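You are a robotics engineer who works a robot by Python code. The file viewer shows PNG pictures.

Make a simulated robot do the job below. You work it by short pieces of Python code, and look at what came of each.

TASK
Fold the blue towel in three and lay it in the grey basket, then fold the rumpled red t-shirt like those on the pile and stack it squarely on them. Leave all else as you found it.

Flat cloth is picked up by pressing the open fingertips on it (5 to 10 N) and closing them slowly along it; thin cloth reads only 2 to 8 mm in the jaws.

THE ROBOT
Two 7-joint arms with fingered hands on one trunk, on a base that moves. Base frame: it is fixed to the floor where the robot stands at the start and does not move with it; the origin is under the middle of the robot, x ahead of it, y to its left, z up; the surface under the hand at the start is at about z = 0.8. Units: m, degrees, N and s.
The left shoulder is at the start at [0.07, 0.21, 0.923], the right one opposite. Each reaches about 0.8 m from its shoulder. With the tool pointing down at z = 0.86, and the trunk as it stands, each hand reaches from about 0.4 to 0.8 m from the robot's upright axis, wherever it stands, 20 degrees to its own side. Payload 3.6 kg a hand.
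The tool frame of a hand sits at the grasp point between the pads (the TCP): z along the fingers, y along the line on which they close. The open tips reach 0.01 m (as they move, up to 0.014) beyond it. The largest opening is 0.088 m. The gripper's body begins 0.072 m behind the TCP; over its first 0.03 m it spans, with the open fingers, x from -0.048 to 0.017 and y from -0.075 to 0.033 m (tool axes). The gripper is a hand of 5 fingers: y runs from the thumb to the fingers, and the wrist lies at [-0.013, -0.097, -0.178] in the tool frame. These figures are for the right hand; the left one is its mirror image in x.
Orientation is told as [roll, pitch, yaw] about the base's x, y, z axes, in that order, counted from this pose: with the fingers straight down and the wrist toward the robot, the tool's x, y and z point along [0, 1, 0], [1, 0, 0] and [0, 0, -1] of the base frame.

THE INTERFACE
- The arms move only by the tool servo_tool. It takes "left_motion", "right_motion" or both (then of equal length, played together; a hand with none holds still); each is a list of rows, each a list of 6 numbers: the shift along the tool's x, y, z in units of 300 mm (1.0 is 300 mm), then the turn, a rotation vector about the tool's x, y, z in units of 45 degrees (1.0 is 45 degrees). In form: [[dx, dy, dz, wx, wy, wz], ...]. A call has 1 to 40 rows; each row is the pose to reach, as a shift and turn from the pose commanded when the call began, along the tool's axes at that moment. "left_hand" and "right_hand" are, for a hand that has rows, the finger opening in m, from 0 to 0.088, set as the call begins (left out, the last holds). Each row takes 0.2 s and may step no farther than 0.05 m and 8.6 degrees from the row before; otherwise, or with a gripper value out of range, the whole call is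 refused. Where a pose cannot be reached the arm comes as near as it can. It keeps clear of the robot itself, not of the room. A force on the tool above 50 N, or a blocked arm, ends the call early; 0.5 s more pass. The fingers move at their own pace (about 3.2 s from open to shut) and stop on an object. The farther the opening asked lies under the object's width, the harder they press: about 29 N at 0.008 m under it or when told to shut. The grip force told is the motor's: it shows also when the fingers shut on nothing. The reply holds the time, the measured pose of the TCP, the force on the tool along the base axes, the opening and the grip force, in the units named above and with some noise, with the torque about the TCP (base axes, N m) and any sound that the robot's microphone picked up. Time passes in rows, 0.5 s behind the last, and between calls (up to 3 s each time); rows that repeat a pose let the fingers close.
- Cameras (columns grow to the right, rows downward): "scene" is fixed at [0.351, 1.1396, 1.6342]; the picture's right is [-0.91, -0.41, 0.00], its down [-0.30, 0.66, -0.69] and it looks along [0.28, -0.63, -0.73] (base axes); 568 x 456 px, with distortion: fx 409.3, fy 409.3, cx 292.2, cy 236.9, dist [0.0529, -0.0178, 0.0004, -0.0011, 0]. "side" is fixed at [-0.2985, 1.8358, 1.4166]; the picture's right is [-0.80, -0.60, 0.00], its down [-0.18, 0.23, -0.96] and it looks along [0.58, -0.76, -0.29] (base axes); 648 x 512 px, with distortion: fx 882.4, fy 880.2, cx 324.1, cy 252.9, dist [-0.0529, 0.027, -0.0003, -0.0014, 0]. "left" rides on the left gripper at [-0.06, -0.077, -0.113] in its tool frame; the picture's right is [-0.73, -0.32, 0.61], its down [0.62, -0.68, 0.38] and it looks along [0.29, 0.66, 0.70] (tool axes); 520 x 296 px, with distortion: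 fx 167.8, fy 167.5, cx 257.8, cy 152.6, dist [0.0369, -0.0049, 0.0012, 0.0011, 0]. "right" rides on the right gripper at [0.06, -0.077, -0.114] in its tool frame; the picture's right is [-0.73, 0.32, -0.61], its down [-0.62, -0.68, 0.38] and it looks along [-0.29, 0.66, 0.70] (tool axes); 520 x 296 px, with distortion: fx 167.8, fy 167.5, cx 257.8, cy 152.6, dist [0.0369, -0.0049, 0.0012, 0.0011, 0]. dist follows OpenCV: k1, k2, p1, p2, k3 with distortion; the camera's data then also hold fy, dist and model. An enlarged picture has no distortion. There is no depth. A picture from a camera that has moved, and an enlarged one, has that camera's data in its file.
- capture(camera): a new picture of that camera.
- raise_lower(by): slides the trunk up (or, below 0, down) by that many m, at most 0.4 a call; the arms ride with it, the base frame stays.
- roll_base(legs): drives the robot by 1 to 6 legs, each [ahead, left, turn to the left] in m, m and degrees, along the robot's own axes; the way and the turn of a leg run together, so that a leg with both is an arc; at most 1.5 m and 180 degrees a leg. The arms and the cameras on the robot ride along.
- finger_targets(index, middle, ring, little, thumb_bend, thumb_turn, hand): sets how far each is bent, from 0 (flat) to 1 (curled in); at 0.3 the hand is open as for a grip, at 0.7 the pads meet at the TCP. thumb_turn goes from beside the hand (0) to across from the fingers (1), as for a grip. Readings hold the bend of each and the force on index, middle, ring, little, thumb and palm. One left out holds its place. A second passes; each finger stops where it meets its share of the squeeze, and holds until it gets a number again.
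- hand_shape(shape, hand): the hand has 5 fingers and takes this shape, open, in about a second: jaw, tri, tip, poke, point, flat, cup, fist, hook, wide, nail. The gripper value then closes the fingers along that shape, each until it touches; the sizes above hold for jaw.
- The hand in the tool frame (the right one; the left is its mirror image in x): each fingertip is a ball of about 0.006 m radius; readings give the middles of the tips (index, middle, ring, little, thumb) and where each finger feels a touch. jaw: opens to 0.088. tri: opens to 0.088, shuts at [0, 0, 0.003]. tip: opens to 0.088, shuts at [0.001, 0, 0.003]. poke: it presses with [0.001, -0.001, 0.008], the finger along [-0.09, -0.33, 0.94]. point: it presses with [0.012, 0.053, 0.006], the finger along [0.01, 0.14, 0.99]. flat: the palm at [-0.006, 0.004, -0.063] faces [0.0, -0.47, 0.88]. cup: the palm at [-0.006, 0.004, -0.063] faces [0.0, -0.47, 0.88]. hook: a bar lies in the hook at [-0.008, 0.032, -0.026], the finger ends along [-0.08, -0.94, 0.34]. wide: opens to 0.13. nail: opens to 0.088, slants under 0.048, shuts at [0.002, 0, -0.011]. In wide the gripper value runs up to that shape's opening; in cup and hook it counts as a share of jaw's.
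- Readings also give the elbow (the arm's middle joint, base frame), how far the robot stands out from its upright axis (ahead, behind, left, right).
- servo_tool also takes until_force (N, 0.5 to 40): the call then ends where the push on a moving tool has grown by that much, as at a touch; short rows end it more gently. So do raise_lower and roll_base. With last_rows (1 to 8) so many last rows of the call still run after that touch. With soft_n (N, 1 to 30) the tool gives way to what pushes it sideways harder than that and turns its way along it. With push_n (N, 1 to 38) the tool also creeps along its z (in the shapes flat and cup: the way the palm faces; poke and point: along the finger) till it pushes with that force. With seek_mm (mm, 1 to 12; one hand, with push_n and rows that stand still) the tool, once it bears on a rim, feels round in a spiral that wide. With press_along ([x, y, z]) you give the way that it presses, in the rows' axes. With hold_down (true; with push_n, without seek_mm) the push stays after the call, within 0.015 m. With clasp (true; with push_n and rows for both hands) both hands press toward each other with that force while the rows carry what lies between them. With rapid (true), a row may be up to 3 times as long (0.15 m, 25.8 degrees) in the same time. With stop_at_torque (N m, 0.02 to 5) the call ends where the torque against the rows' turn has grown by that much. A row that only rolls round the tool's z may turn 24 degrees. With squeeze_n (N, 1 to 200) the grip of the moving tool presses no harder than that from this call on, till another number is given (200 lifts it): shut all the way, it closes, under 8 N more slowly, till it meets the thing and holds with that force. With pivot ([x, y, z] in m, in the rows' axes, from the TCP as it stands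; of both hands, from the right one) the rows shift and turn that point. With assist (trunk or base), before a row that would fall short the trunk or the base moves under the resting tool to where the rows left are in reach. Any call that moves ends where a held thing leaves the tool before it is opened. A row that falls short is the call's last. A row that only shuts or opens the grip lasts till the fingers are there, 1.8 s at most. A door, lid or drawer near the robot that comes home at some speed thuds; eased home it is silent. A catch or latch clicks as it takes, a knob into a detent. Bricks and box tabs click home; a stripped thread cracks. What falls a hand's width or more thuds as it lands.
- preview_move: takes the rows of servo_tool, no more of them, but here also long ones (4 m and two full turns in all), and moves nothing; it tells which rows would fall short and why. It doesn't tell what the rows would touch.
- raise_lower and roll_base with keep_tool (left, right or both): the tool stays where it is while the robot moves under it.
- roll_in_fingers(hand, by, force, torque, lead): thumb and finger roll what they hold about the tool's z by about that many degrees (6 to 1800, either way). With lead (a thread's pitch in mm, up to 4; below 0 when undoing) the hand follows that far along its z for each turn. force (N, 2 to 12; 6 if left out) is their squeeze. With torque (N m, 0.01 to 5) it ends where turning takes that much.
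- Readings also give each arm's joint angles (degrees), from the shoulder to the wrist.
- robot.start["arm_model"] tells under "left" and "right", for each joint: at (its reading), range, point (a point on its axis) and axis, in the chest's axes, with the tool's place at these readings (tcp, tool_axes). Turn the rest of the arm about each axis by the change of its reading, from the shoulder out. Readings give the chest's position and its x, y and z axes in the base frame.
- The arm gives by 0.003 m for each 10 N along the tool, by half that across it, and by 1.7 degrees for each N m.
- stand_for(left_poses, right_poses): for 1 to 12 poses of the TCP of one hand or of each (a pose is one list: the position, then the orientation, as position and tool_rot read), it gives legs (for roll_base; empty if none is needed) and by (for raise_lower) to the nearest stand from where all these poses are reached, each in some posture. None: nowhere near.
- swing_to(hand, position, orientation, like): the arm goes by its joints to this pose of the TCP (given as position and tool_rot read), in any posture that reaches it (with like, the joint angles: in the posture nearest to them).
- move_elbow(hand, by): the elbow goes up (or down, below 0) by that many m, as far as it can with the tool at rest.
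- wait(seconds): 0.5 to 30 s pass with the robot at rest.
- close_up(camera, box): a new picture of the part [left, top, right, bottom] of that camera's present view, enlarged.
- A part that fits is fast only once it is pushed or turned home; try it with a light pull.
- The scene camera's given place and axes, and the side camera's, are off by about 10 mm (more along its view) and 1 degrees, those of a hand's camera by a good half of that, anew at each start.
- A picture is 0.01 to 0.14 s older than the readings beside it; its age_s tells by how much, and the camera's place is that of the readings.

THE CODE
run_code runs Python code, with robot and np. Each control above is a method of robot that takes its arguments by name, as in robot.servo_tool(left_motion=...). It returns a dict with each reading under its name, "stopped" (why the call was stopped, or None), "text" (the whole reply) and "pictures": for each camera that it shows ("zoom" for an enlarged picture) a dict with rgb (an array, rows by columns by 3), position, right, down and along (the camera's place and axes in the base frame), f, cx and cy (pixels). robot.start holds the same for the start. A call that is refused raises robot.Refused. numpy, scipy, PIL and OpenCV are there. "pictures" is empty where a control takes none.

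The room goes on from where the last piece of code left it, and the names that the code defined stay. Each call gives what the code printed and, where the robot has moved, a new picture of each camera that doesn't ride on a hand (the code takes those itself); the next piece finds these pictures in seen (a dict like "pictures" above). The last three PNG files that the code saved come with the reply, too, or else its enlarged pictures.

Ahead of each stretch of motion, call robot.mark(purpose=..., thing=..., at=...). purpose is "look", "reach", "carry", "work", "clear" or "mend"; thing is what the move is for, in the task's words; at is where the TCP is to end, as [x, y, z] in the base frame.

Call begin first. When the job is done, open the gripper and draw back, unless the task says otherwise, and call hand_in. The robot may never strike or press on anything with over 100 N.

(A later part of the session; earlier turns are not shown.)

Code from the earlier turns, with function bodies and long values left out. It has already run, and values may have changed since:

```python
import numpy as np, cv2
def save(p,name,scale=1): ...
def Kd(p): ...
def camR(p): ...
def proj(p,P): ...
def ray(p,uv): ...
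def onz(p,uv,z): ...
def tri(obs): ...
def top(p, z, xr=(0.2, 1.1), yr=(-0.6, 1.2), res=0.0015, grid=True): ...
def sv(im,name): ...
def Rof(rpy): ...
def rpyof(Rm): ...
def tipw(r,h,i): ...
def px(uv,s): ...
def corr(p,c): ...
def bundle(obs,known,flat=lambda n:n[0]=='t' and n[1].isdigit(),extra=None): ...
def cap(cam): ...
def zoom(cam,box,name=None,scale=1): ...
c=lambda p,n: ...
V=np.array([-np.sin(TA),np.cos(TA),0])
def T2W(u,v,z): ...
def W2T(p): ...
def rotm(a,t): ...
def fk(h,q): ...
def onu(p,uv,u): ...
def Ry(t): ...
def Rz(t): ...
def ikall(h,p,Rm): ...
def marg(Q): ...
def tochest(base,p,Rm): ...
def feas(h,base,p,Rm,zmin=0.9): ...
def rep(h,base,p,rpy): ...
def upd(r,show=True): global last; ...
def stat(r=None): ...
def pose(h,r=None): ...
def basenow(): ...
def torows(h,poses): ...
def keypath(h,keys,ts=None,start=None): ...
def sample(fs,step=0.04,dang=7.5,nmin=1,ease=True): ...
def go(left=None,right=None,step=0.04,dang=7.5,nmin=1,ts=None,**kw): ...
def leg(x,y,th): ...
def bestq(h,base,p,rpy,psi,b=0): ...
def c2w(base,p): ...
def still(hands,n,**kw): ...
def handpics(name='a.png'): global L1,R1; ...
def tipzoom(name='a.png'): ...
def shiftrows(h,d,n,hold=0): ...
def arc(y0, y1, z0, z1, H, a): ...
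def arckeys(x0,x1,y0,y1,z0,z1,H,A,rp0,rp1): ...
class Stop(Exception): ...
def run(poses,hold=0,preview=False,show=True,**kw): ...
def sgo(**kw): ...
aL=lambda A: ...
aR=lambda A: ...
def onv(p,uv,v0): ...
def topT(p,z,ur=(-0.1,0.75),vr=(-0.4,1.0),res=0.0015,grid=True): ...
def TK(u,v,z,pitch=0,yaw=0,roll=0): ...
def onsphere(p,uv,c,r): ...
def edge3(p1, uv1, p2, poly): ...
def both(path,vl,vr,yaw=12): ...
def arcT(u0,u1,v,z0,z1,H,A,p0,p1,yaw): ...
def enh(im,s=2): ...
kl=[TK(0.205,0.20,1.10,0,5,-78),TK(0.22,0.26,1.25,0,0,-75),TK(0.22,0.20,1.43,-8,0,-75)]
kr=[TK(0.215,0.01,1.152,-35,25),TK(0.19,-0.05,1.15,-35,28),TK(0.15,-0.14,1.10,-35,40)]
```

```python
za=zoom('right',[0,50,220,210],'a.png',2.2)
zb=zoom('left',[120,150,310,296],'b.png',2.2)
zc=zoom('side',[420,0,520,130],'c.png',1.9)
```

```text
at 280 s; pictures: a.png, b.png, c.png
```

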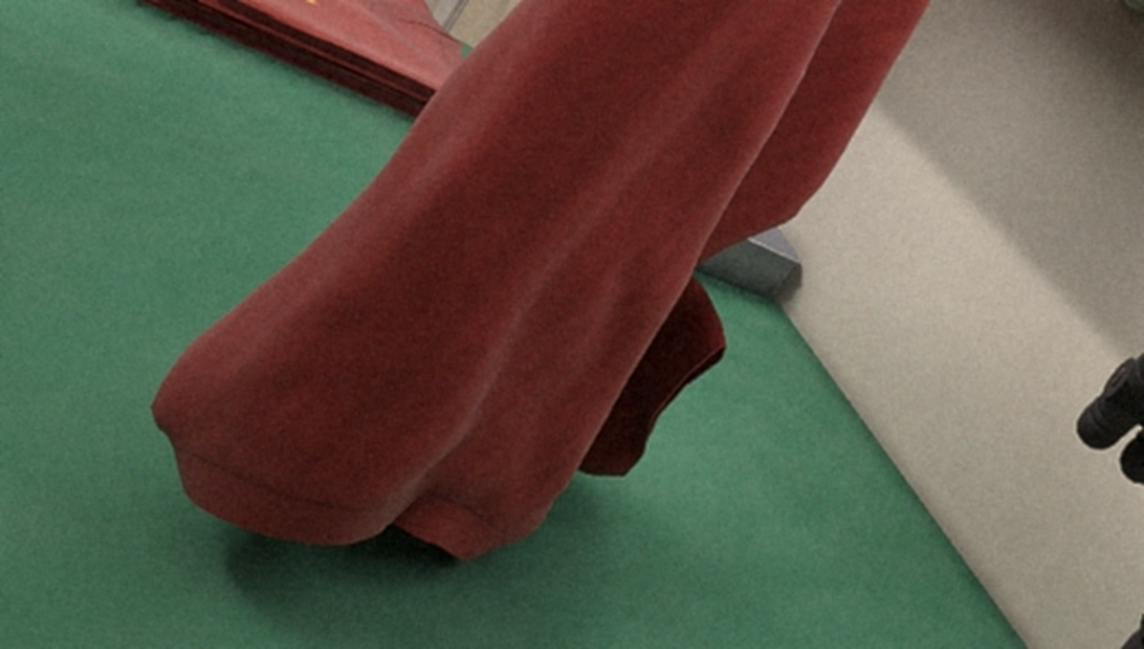

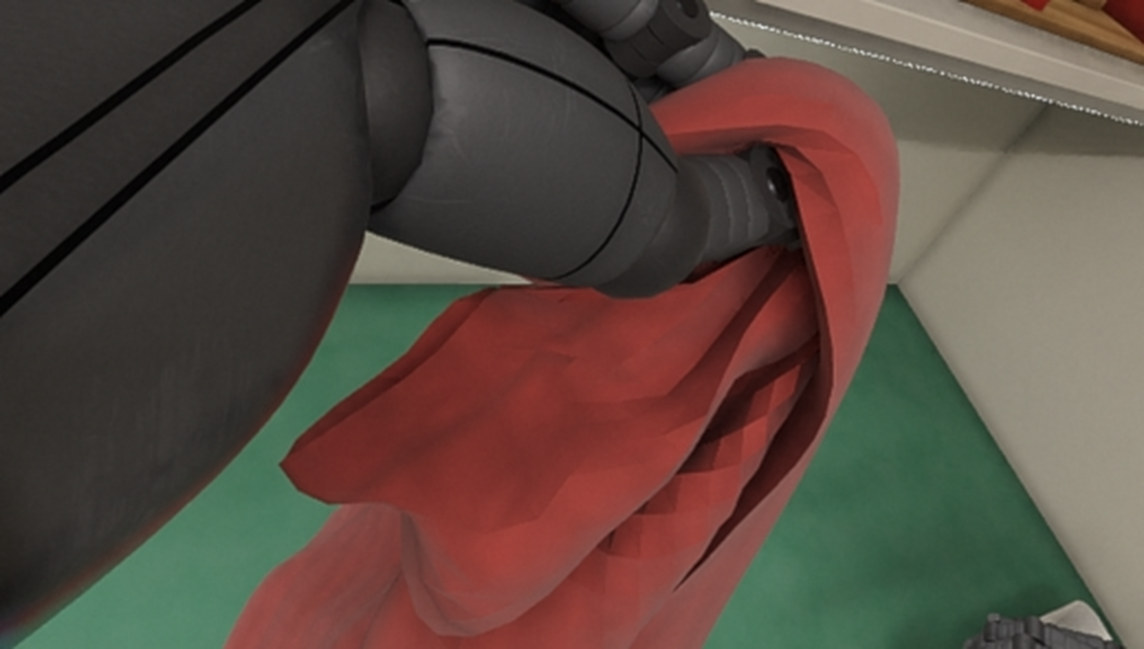

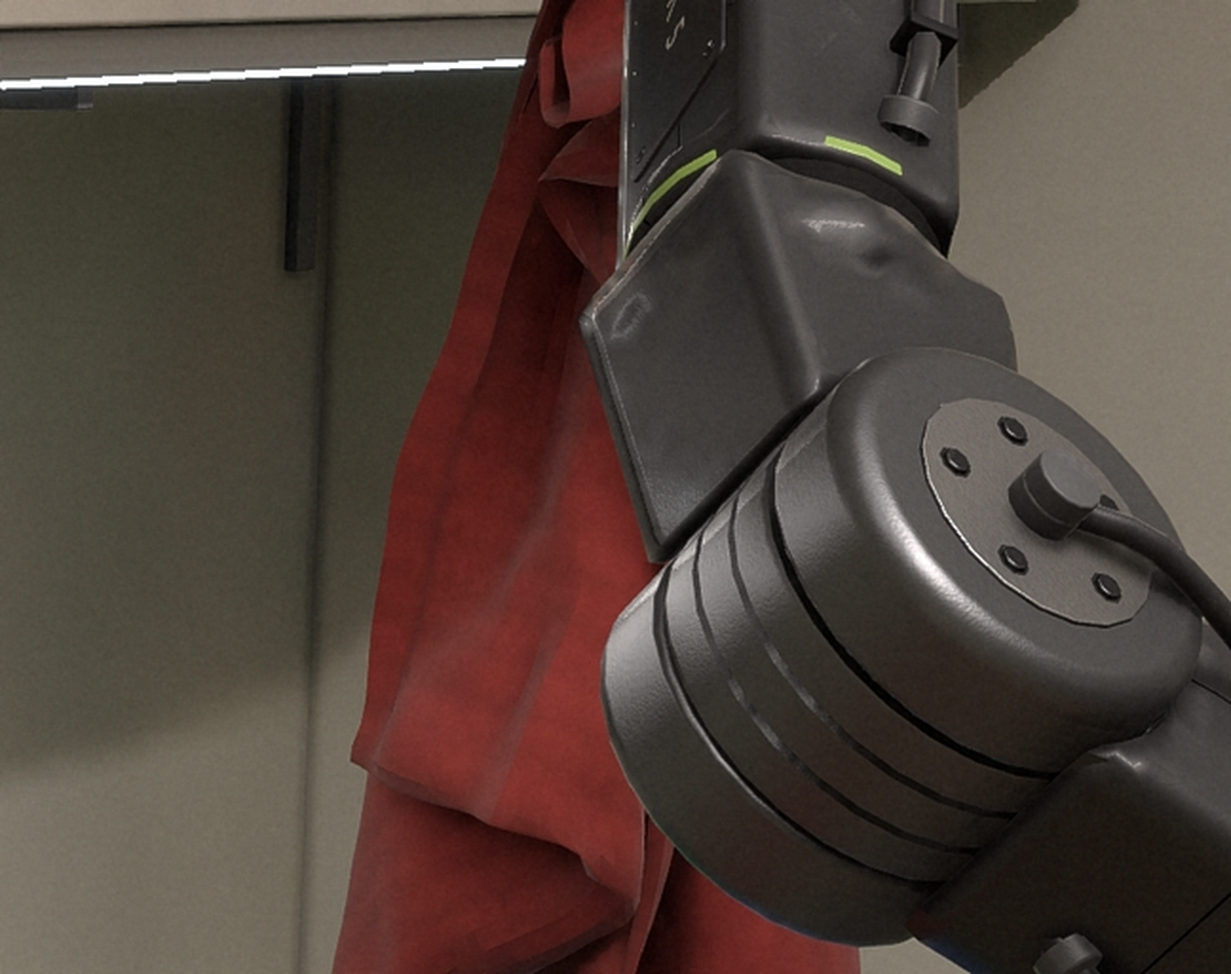

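```python
z2=zoom('side',[380,0,600,300],'b.png',1.8)
z1=zoom('scene',[310,0,450,220],'c.png',1.8)
P={'C2':((490,315),(437,283)),'side1':((603,378),(556,356)),'side2':((471,488),(381,428)),'slv lo':((643,535),(573,485)),'slv up':((614,736),(534,668)),'sh':((497,730),(403,645)),'slv2':((458,797),(349,667)),'bot':((652,860),(538,733)),'col':((720,829),(597,700))}
for k,(a,b) in P.items():
    o=tri([(z2,px(a,1.8)),(z1,px(b,1.8))]); print(k,W2T(o[0]),o[1])
```

```text
C2 [0.2762 0.2215 1.1931] [array([ 1. , -0.7]), array([-1.3,  1. ])]
side1 [0.1974 0.2189 1.1561] [array([-0.2,  0.1]), array([ 0., -0.])]
side2 [0.3083 0.1723 1.0639] [array([-1.2,  0.6]), array([ 1. , -0.7])]
slv lo [0.1737 0.1877 1.0489] [array([ 0.4, -0.3]), array([-0.6,  0.4])]
slv up [0.1754 0.2191 0.9153] [array([ 0., -0.]), array([-0.2,  0.1])]
sh [0.2731 0.1934 0.8979] [array([-1.9,  0.8]), array([ 1.5, -0.8])]
slv2 [0.3215 0.144  0.8276] [array([-1.9,  0.8]), array([ 1.5, -0.8])]
bot [0.1624 0.1671 0.8128] [array([-1.4,  0.7]), array([ 1.1, -0.6])]
col [0.1229 0.1414 0.8351] [array([-1.3,  0.7]), array([ 1. , -0.6])]
at 280 s; pictures: b.png, c.png
```

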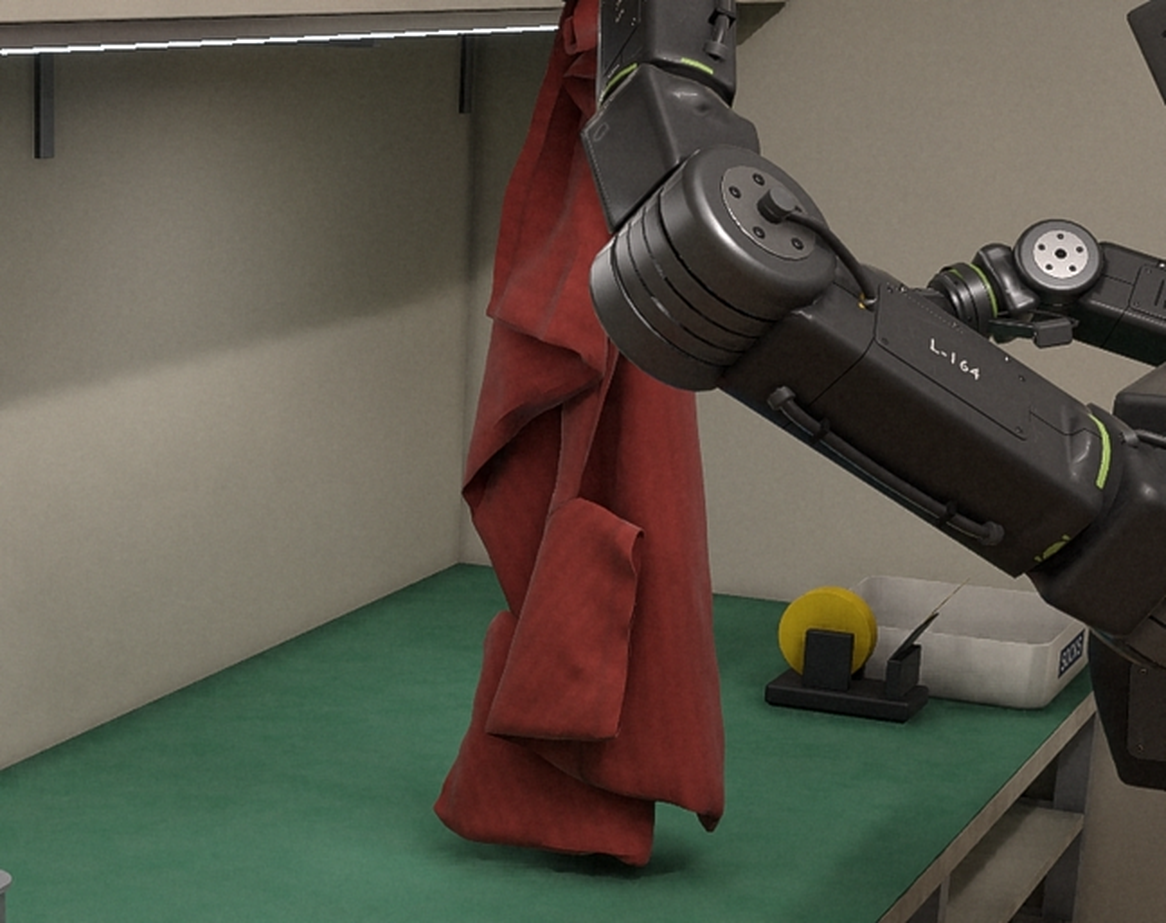

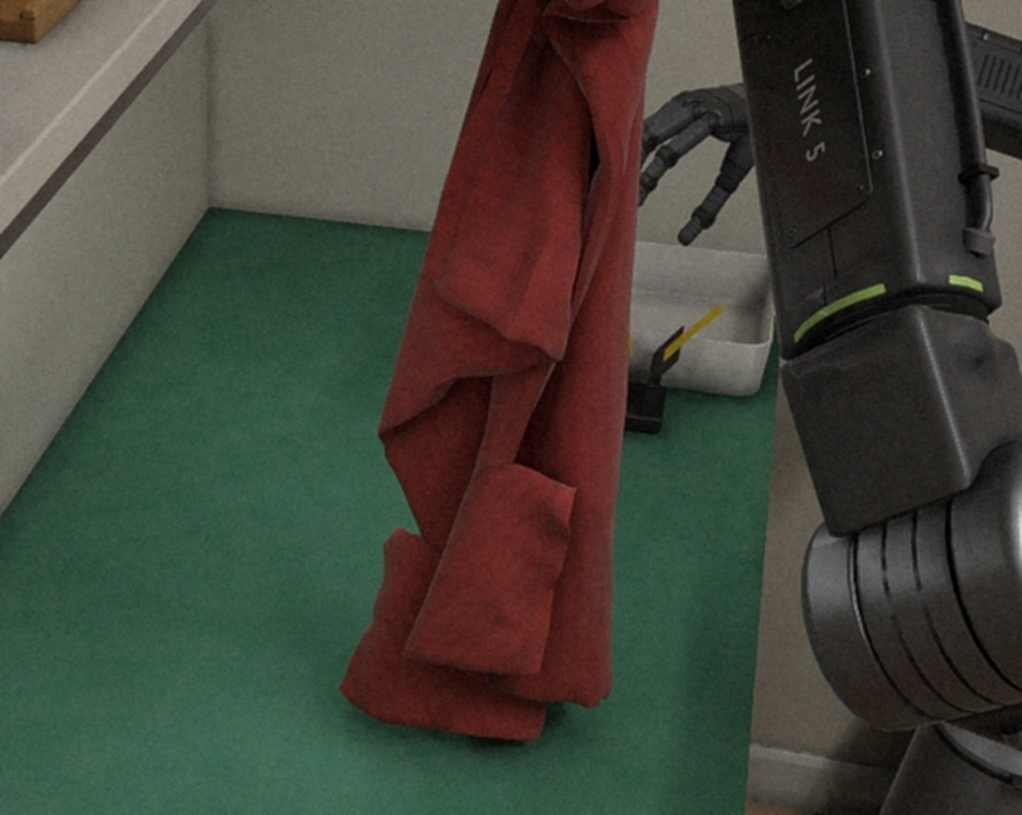

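```python
kl=[TK(0.20,0.23,1.475,-30,-40,-45),TK(0.18,0.25,1.49,-48,-88,-5)]
kr=[TK(0.18,-0.11,1.15,-22,28,30),TK(0.22,-0.05,1.21,0,0,70)]
go(left=kl,right=kr,preview=True,step=0.03,dang=5)
for k in kl: print(rep('left',basenow(),k[0],k[1]))
for k in kr+[TK(0.23,0.19,1.24,0,0,75)]: print(rep('right',basenow(),k[0],k[1]))
```

```text
20 rows: every row is in reach
 b0[45..135]m15 b1[45..135]m10 q4=54
 b1[75..105]m4 q4=40
 b0[50..75]m19 b1[75..75]m3 b2[75..145]m21 b3[75..145]m29 q4=101
 b0[35..90]m29 b1[35..90]m32 b2[80..140]m16 b3[80..140]m25 q4=102
 b0[29..130]m29 b1[29..130]m29 b2[95..130]m17 b3[95..130]m17 q4=114
at 280 s; pictures: scene, side
```

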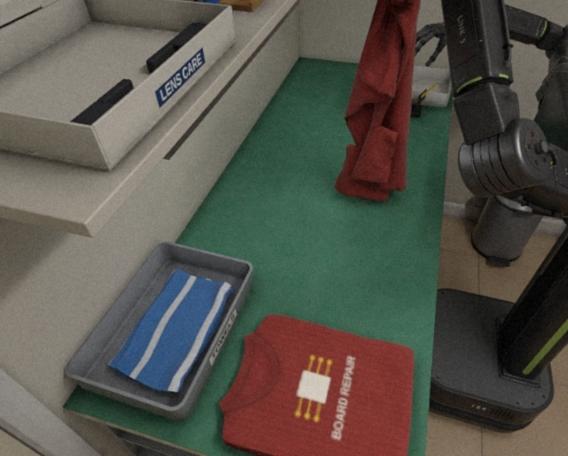

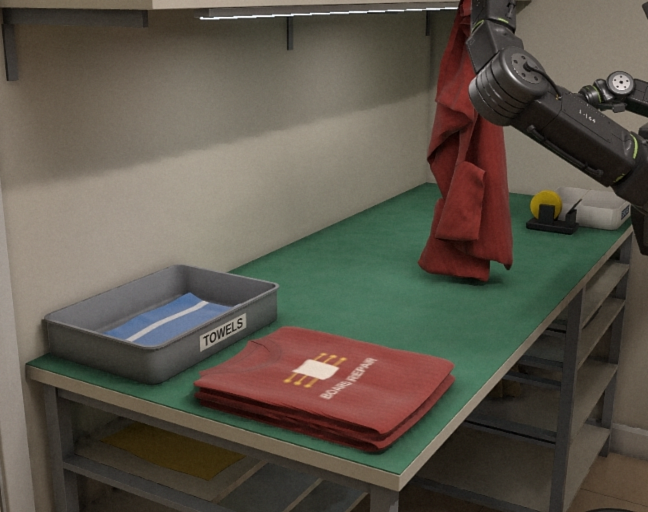

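```python
kl=[TK(0.195,0.22,1.47,-30,-38,-47),TK(0.16,0.24,1.482,-50,-82,-8)]
kr=[TK(0.18,-0.10,1.15,-22,25,30),TK(0.21,-0.02,1.21,0,0,72)]
robot.mark(purpose='reach',thing='hem corner of the red t-shirt',at=[float(x) for x in kr[-1][0]])
r=sgo(left=kl,right=kr,step=0.03,dang=5,right_hand=0.04)
z2=zoom('side',[400,0,620,300],'b.png',1.8)
z1=zoom('scene',[320,0,460,220],'c.png',1.8)
R1=cap('right'); sv(cv2.resize(R1['rgb'],None,fx=2.2,fy=2.2,interpolation=cv2.INTER_CUBIC),'a.png')
```

```text
20 rows: every row is in reach
t=285.3 stopped: None base [0.0392, 0.1773, 6.0] chest z 1.1139
  l [0.4647 0.2573 1.4826] [-8.3, -49.8, -75.2] F [0.4, 0.0, -1.7] op 0.0 g 29.1 [0.1, 0.1, 0.0, 0.0, 0.0, 0.0] q [117, 22, -41, 59, 130, -73, -14] el [0.323, 0.518, 1.265]
  r [0.5445 0.006  1.2096] [71.8, 0.3, 6.9] F [2.1, -1.1, 1.6] op 0.0405 g 0.0 [0.0, 0.1, 0.0, 0.0, 0.0, 0.0] q [104, 81, -79, 110, 132, -43, 49] el [0.236, -0.315, 1.138]
  >> left joints allow a turn about the tool's z of: [20.0, -90.0] | right joints allow a turn about the tool's z of: [60.0, -30.0]
at 288 s; pictures: scene, side, b.png, c.png, a.png
```

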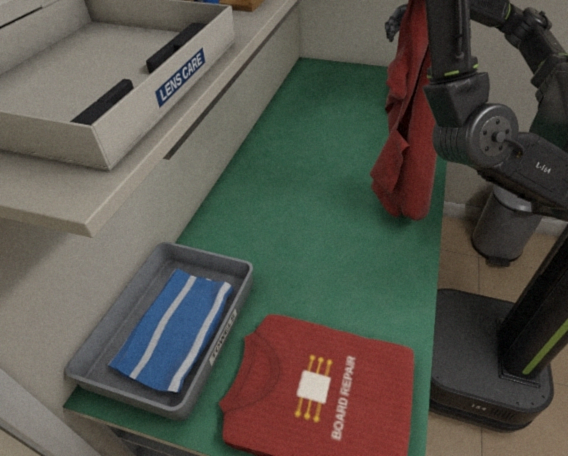

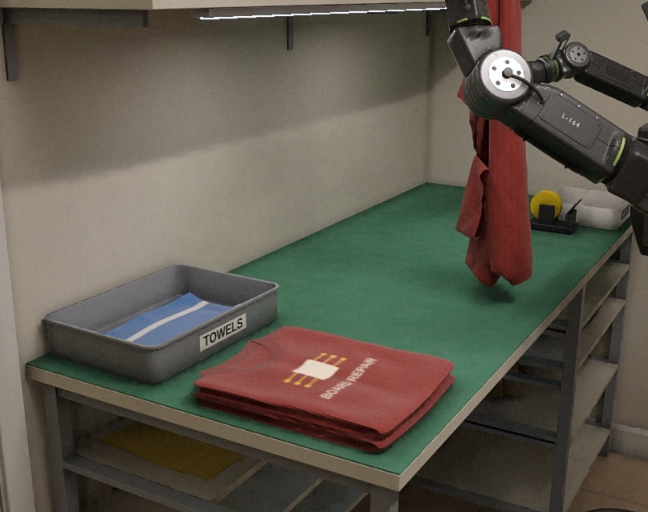

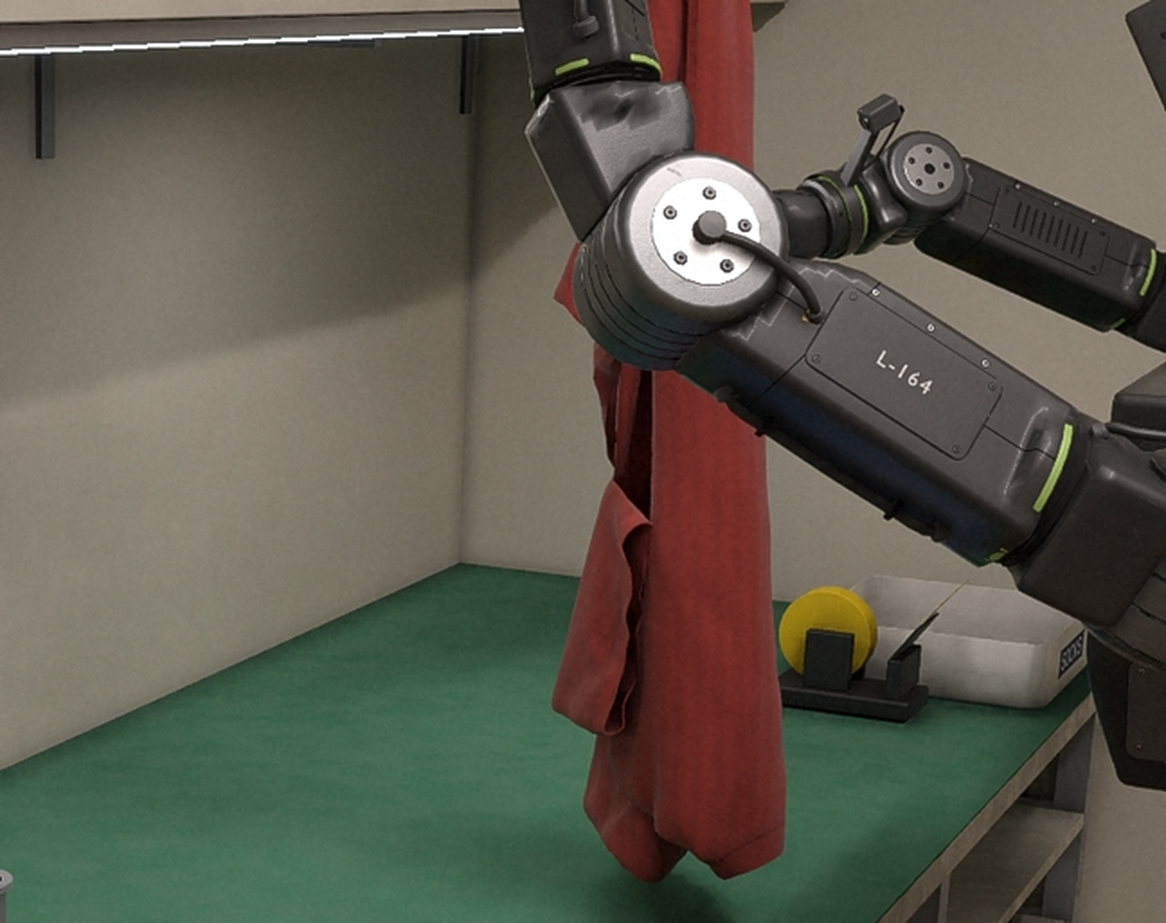

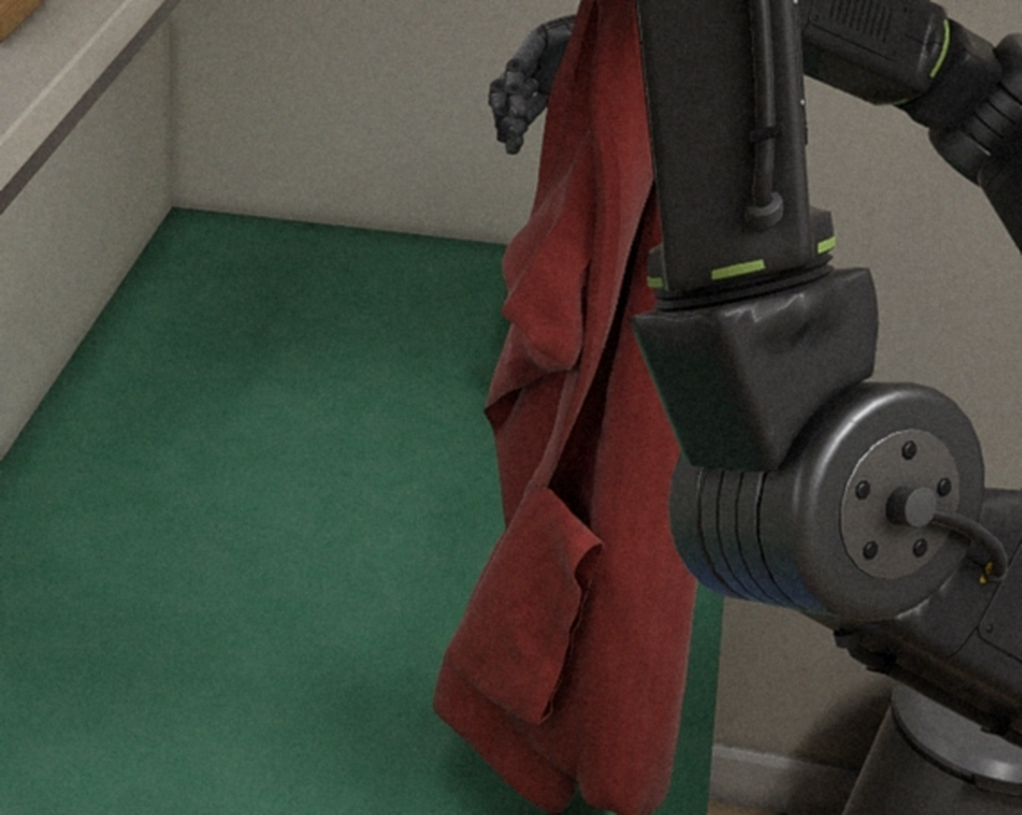

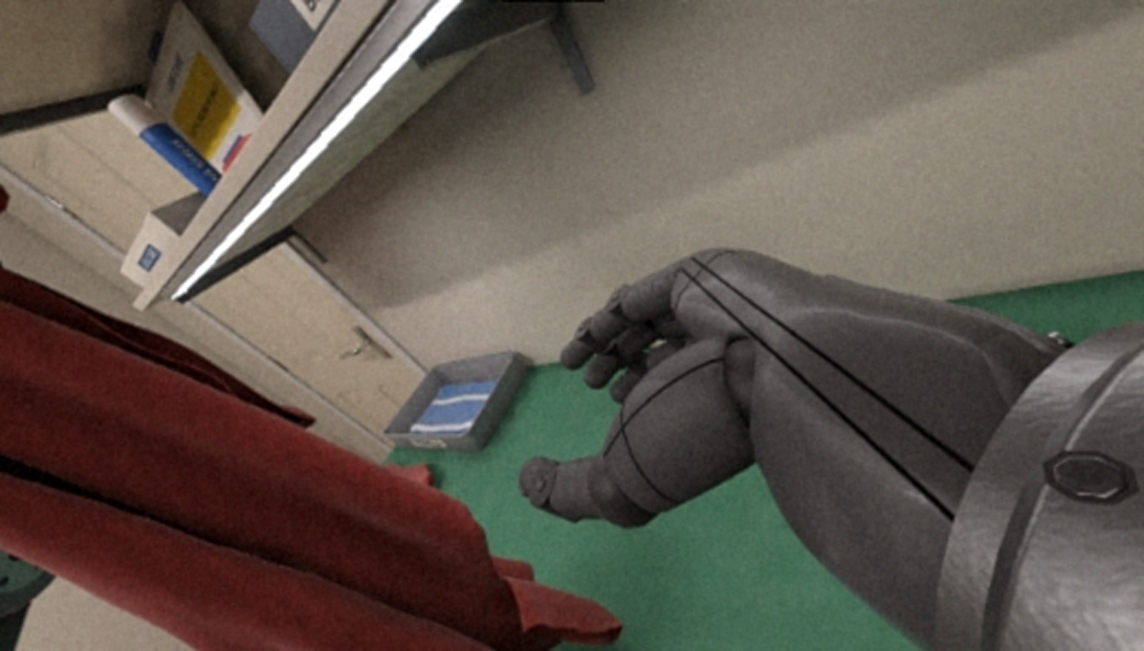

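```python
zr=zoom('right',[20,120,190,240],'a.png',2.2)
z2=zoom('side',[430,50,520,140],'b.png',1.5)
z1=zoom('scene',[360,30,440,130],'c.png',1.6)
```

```text
at 291 s; pictures: a.png, b.png, c.png
```

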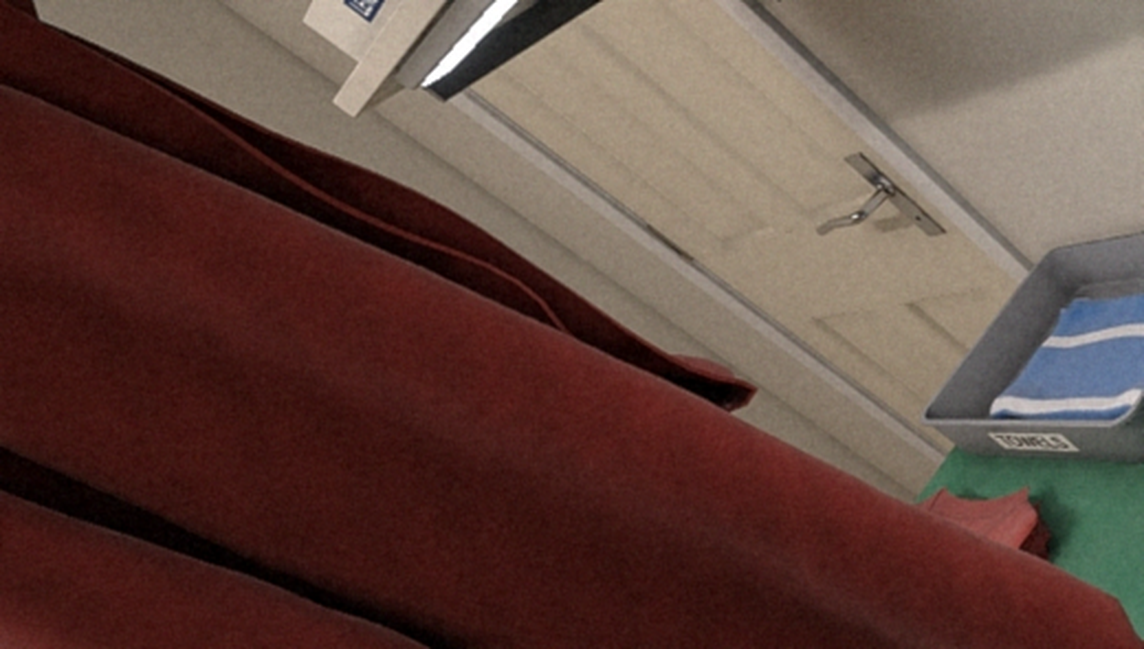

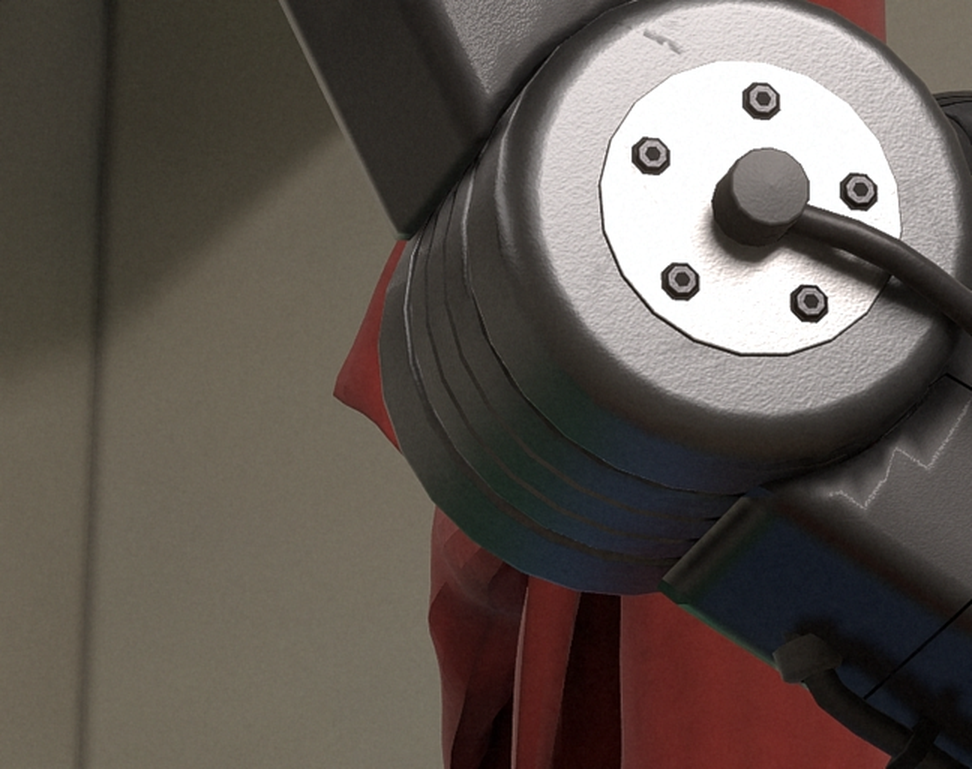

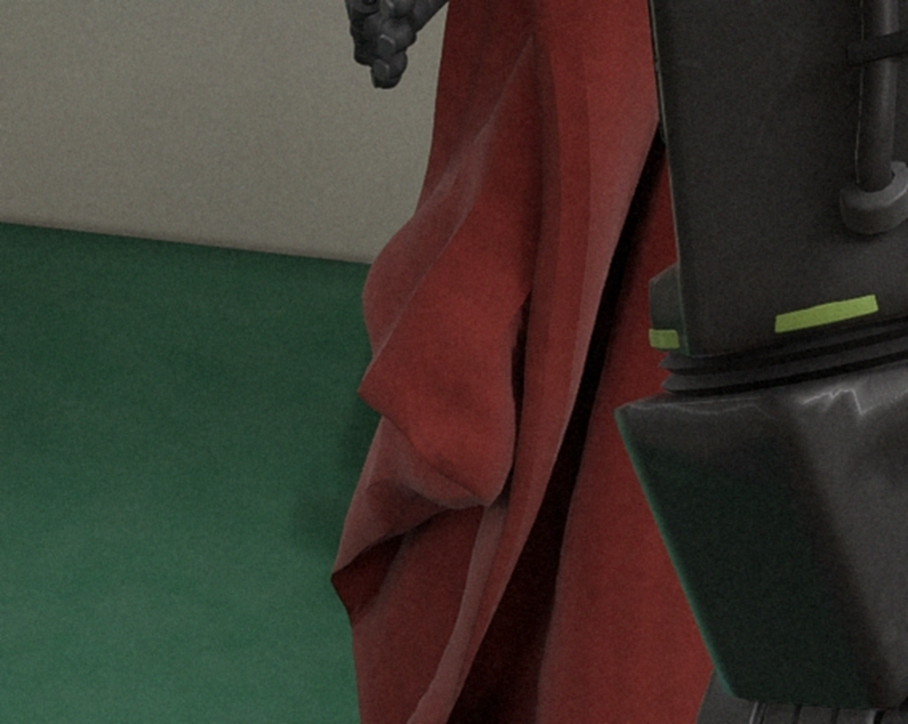

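```python
o=tri([(zr,px((755,390),2.2)),(z2,px((333,394),1.5)),(z1,px((360,395),1.6))]); print('tip',W2T(o[0]),o[1])
o=tri([(z2,px((333,394),1.5)),(z1,px((360,395),1.6))]); print('tip side/scene',W2T(o[0]),o[1])
o=tri([(zr,px((755,390),2.2)),(z1,px((360,395),1.6))]); print('tip r/scene',W2T(o[0]),o[1])
o=tri([(zr,px((755,390),2.2)),(z1,px((363,290),1.6))]); print('bulge r/scene',W2T(o[0]),o[1])
o=tri([(zr,px((700,358),2.2)),(z1,px((360,395),1.6))]); print('behind r/scene',W2T(o[0]),o[1])
o=tri([(zr,px((1115,597),2.2)),(z1,px((332,578),1.6))]); print('side2',W2T(o[0]),o[1])
for v in (0.1,0.14,0.18,0.22,0.26):
    print(v,'r tip',onv(zr,px((755,390),2.2),v),'body edge',onv(zr,px((735,412),2.2),v),'sc bulge',onv(z1,px((363,290),1.6),v),'sc tip',onv(z1,px((360,395),1.6),v))
print(W2T(zr['position']))
```

```text
tip [0.2171 0.2545 1.2046] [array([-7.1,  3.3]), array([ 5. , 15.7]), array([-12. ,  -9.7])]
tip side/scene [0.2093 0.2803 1.2132] [array([-0.2, -0.1]), array([-0.3,  0.2])]
tip r/scene [0.2159 0.2518 1.2014] [array([-3.2,  7.1]), array([-9.6, -5.6])]
bulge r/scene [0.215  0.217  1.2138] [array([ 1.6, -3.8]), array([4.3, 2.8])]
behind r/scene [0.2171 0.276  1.2148] [array([-4.9, 10.8]), array([-15.3,  -9.6])]
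side2 [0.2143 0.1672 1.0911] [array([ 1. , -2.8]), array([3.1, 1.5])]
0.1 r tip [[0.1846 0.1    1.2455]] body edge [[0.1796 0.1    1.2455]] sc bulge [[0.2254 0.1    1.1615]] sc tip [[0.2208 0.1    1.1245]]
0.14 r tip [[0.1942 0.14   1.2344]] body edge [[0.1882 0.14   1.2343]] sc bulge [[0.2226 0.14   1.1798]] sc tip [[0.2183 0.14   1.1442]]
0.18 r tip [[0.2038 0.18   1.2232]] body edge [[0.1968 0.18   1.2232]] sc bulge [[0.2199 0.18   1.198 ]] sc tip [[0.2157 0.18   1.1639]]
0.22 r tip [[0.2133 0.22   1.212 ]] body edge [[0.2054 0.22   1.212 ]] sc bulge [[0.2171 0.22   1.2163]] sc tip [[0.2131 0.22   1.1836]]
0.26 r tip [[0.2229 0.26   1.2009]] body edge [[0.214  0.26   1.2009]] sc bulge [[0.2144 0.26   1.2345]] sc tip [[0.2106 0.26   1.2032]]
[ 0.1348 -0.1084  1.3037]
at 291 s; pictures: none, as the robot has not moved
```

```python
kr=[TK(0.24,0.09,1.228,0,15,74),TK(0.226,0.185,1.236,0,24,75)]
robot.mark(purpose='reach',thing='hem corner of the red t-shirt',at=[float(x) for x in T2W(0.208,0.243,1.236)])
r=sgo(right=kr,step=0.03,dang=6,right_hand=0.034)
zr=zoom('right',[110,90,330,260],'a.png',2.2)
z1=zoom('scene',[360,30,440,130],'c.png',1.6)
```

```text
9 rows: every row is in reach
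t=293.6 stopped: None base [0.0392, 0.1773, 6.0] chest z 1.1144
  l [0.4642 0.2582 1.4828] [-8.3, -49.8, -75.2] F [0.0, 0.0, -1.8] op 0.0 g 28.7 [0.0, 0.0, 0.0, 0.1, 0.0, 0.1] q [117, 23, -41, 59, 130, -73, -14] el [0.323, 0.519, 1.265]
  r [0.5369 0.2102 1.236 ] [75.1, 0.0, 30.6] F [2.2, -0.6, 1.6] op 0.0315 g 0.0 [0.1, 0.0, 0.0, 0.0, 0.0, 0.0] q [103, 48, -79, 98, 141, -38, 43] el [0.373, -0.209, 1.172]
  >> right joints allow a turn about the tool's z of: [70.0, -90.0]
at 294 s; pictures: scene, side, a.png, c.png
```

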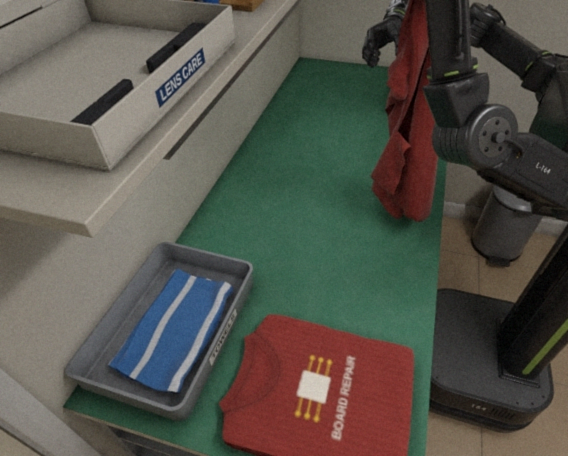

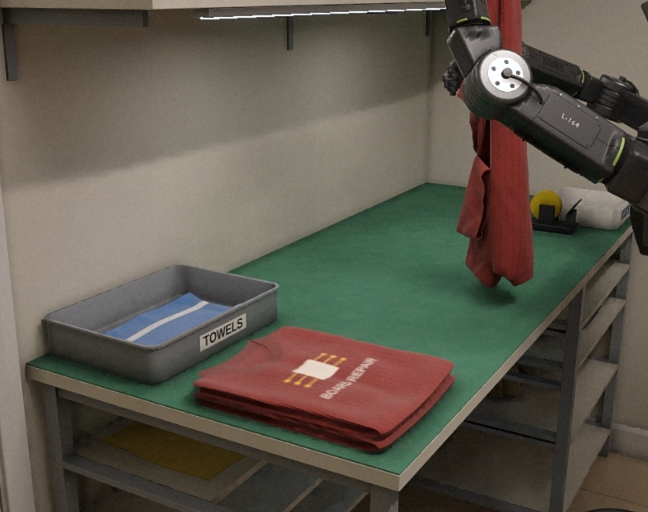

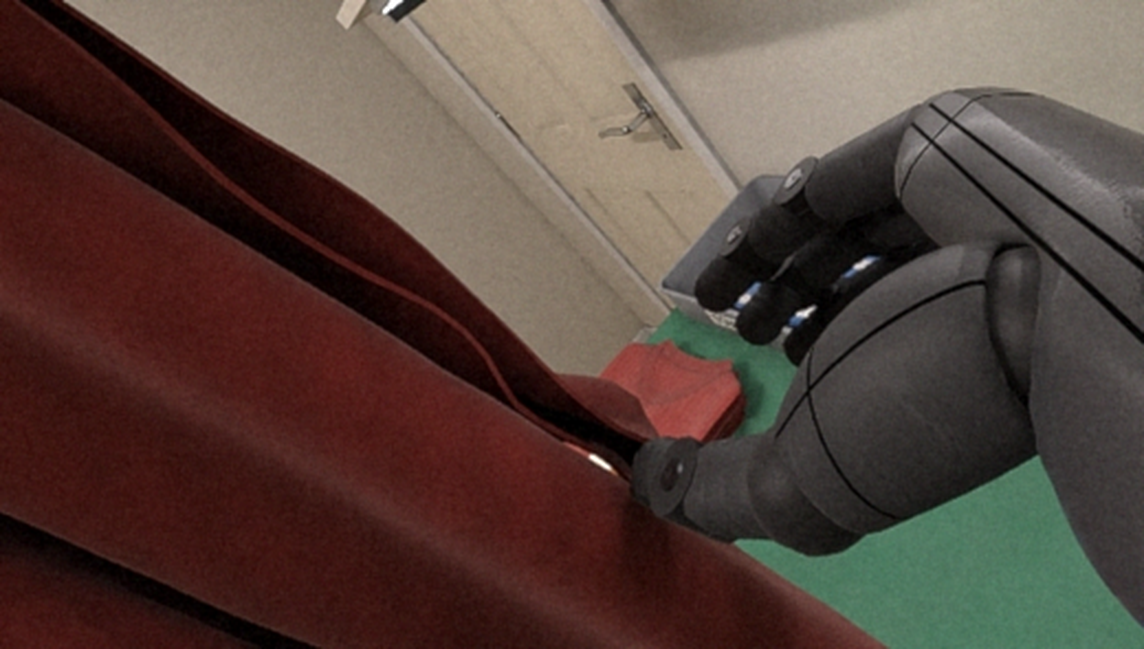

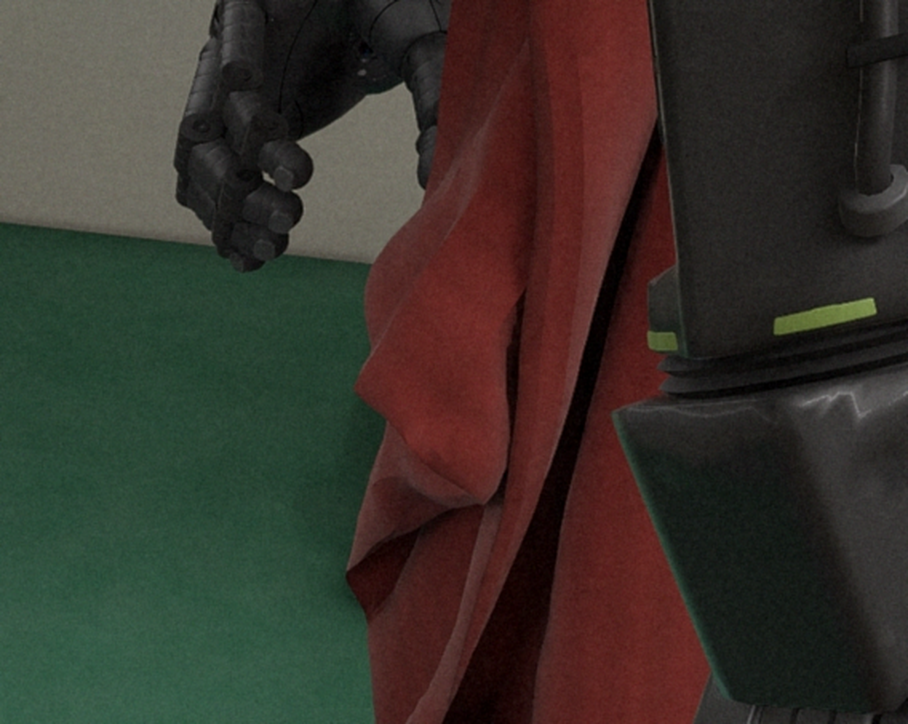

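```python
for nm,uv in [('gap',(598,462)),('inner',(515,400)),('outer',(555,375)),('corner?',(655,445)),('bulge',(640,400)),('thumb',(660,480))]:
    print(nm,[np.round(onv(zr,px(uv,2.2),v)[0],3).tolist() for v in (0.176,0.2,0.22,0.24,0.26)])
for nm,uv in [('notch',(422,205)),('b1',(380,252)),('bulge',(365,290)),('b2',(372,350))]:
    print(nm,[np.round(onv(z1,px(uv,1.6),v)[0],3).tolist() for v in (0.2,0.22,0.24,0.26)])
print(tri([(zr,px((555,375),2.2)),(z1,px((422,205),1.6))]), W2T(tri([(zr,px((555,375),2.2)),(z1,px((422,205),1.6))])[0]))
p,Rm=pose('right'); print(W2T(p+Rm@np.array([0,-0.0215,0.002])),W2T(p+Rm@np.array([0.005,0.0215,0.002])))
print(proj(z1,p+Rm@np.array([0.005,0.0215,0.002]))*1.6, proj(zr,p+Rm@np.array([0.005,0.0215,0.002]))*2.2,proj(zr,p+Rm@np.array([0,-0.0215,0.002]))*2.2)
```

```text
gap [[0.196, 0.176, 1.251], [0.196, 0.2, 1.235], [0.197, 0.22, 1.221], [0.197, 0.24, 1.207], [0.197, 0.26, 1.194]]
inner [[0.195, 0.176, 1.272], [0.195, 0.2, 1.261], [0.195, 0.22, 1.251], [0.195, 0.24, 1.242], [0.195, 0.26, 1.232]]
outer [[0.202, 0.176, 1.27], [0.204, 0.2, 1.258], [0.206, 0.22, 1.248], [0.207, 0.24, 1.238], [0.208, 0.26, 1.227]]
corner? [[0.206, 0.176, 1.243], [0.208, 0.2, 1.225], [0.21, 0.22, 1.21], [0.212, 0.24, 1.195], [0.214, 0.26, 1.18]]
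bulge [[0.21, 0.176, 1.252], [0.213, 0.2, 1.236], [0.216, 0.22, 1.223], [0.219, 0.24, 1.21], [0.221, 0.26, 1.196]]
thumb [[0.201, 0.176, 1.236], [0.203, 0.2, 1.217], [0.204, 0.22, 1.201], [0.205, 0.24, 1.184], [0.206, 0.26, 1.168]]
notch [[0.205, 0.2, 1.235], [0.204, 0.22, 1.243], [0.203, 0.24, 1.252], [0.202, 0.26, 1.26]]
b1 [[0.215, 0.2, 1.219], [0.214, 0.22, 1.228], [0.213, 0.24, 1.237], [0.211, 0.26, 1.246]]
bulge [[0.218, 0.2, 1.207], [0.217, 0.22, 1.216], [0.215, 0.24, 1.225], [0.214, 0.26, 1.235]]
b2 [[0.213, 0.2, 1.189], [0.212, 0.22, 1.198], [0.21, 0.24, 1.208], [0.209, 0.26, 1.217]]
(array([0.5112, 0.2465, 1.2453]), [array([-1.1,  1.6]), array([-2.4, -0.5])]) [0.2048 0.2242 1.2453]
[0.2056 0.1781 1.2355] [0.2444 0.1967 1.2403]
[[294.5599 168.1511]] [[717.7235 292.8538]] [[669.7897 460.0673]]
at 294 s; pictures: none, as the robot has not moved
```

```python
kr=[TK(0.208,0.205,1.238,0,23,75),TK(0.204,0.248,1.238,0,22,75)]
r=sgo(right=kr,step=0.012,right_hand=0.046)
zr=zoom('right',[110,90,330,260],'a.png',2.2)
z1=zoom('scene',[360,30,440,130],'c.png',1.6)
```

```text
7 rows: every row is in reach
t=296.2 stopped: None base [0.0392, 0.1773, 6.0] chest z 1.1141
  l [0.4643 0.2587 1.4827] [-8.3, -49.8, -75.2] F [0.3, 0.2, -1.6] op 0.0 g 29.1 [0.1, 0.0, 0.1, 0.0, 0.1, 0.1] q [117, 23, -41, 59, 130, -73, -14] el [0.323, 0.519, 1.265]
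  r [0.5076 0.2699 1.2379] [74.9, 0.1, 28.8] F [2.2, -1.1, 1.6] op 0.0435 g 0.1 [0.0, 0.0, 0.0, 0.1, 0.1, 0.1] q [111, 42, -88, 104, 134, -26, 56] el [0.379, -0.186, 1.204]
  >> right joints allow a turn about the tool's z of: [80.0, -110.0]
at 297 s; pictures: scene, side, a.png, c.png
```

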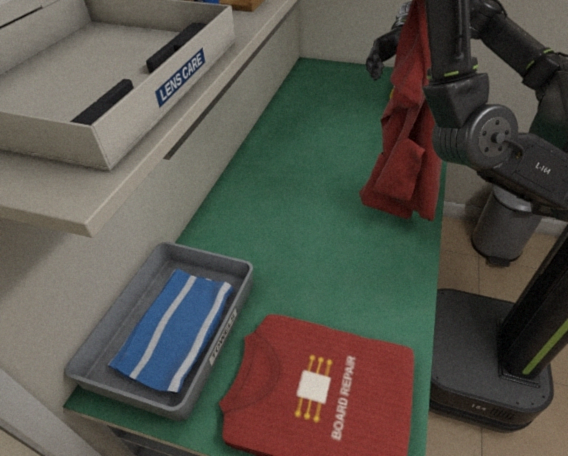

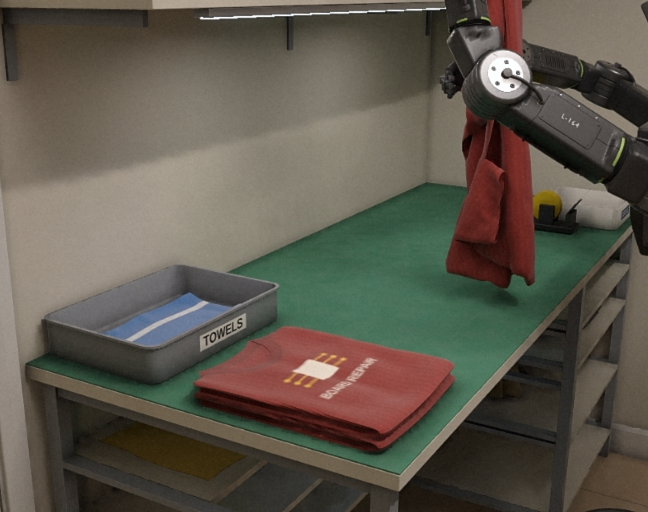

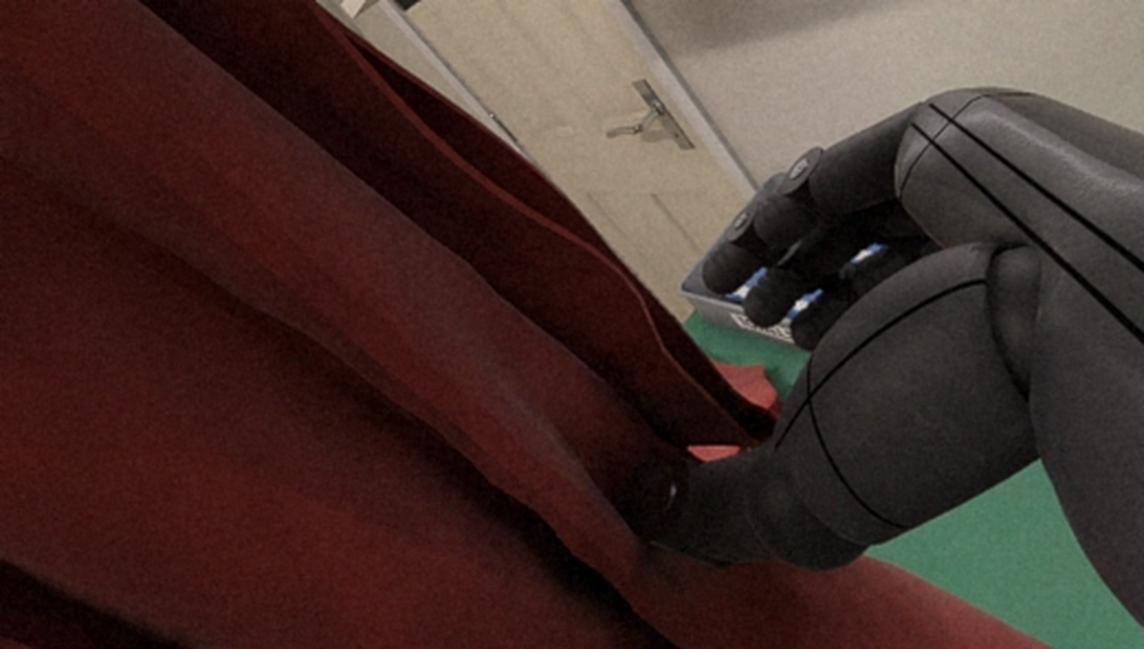

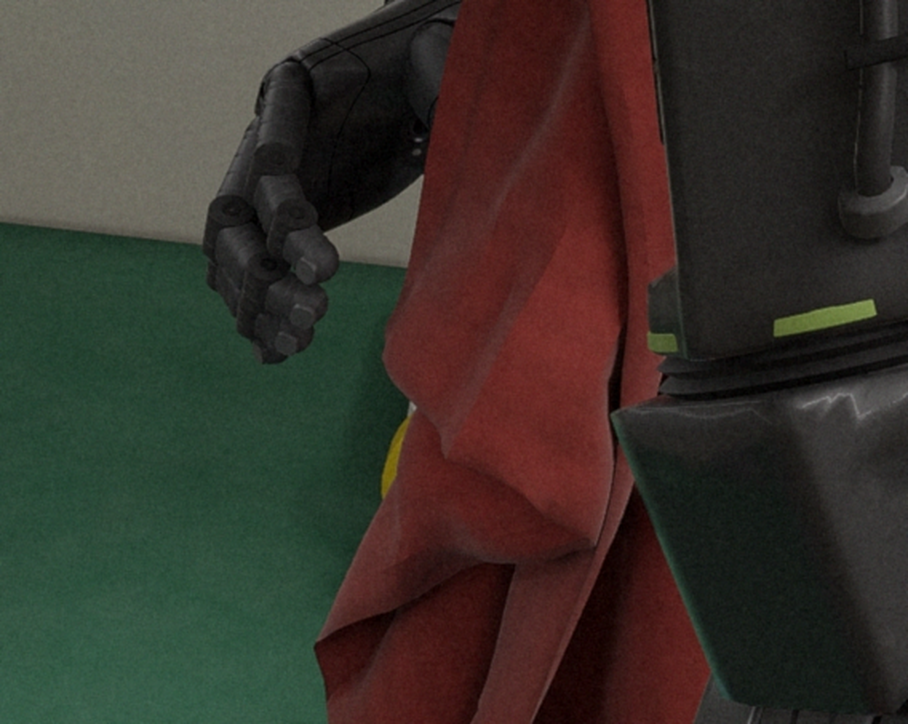

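```python
zr=zoom('right',[110,90,330,260],'a.png',2.2)
z1=zoom('scene',[360,30,440,130],'c.png',1.6)
for a,b in [((780,425),(385,358)),((690,335),(405,290)),((625,268),(415,225))]:
    o=tri([(zr,px(a,2.2)),(z1,px(b,1.6))]); p,Rm=pose('right'); print(W2T(o[0]),o[1],'tool',np.round(Rm.T@(o[0]-p),3))
print(W2T(p))
```

```text
[0.2071 0.248  1.21  ] [array([-1.1,  2.3]), array([-2.8, -1.1])] tool [-0.027  0.003  0.006]
[0.2066 0.2614 1.2381] [array([-3.5,  7.3]), array([-8.5, -4.2])] tool [0.003 0.008 0.011]
[0.2069 0.2675 1.26  ] [array([-4. ,  8.7]), array([-9.6, -5.7])] tool [0.026 0.01  0.011]
[0.2039 0.2478 1.2379]
at 300 s; pictures: a.png, c.png
```

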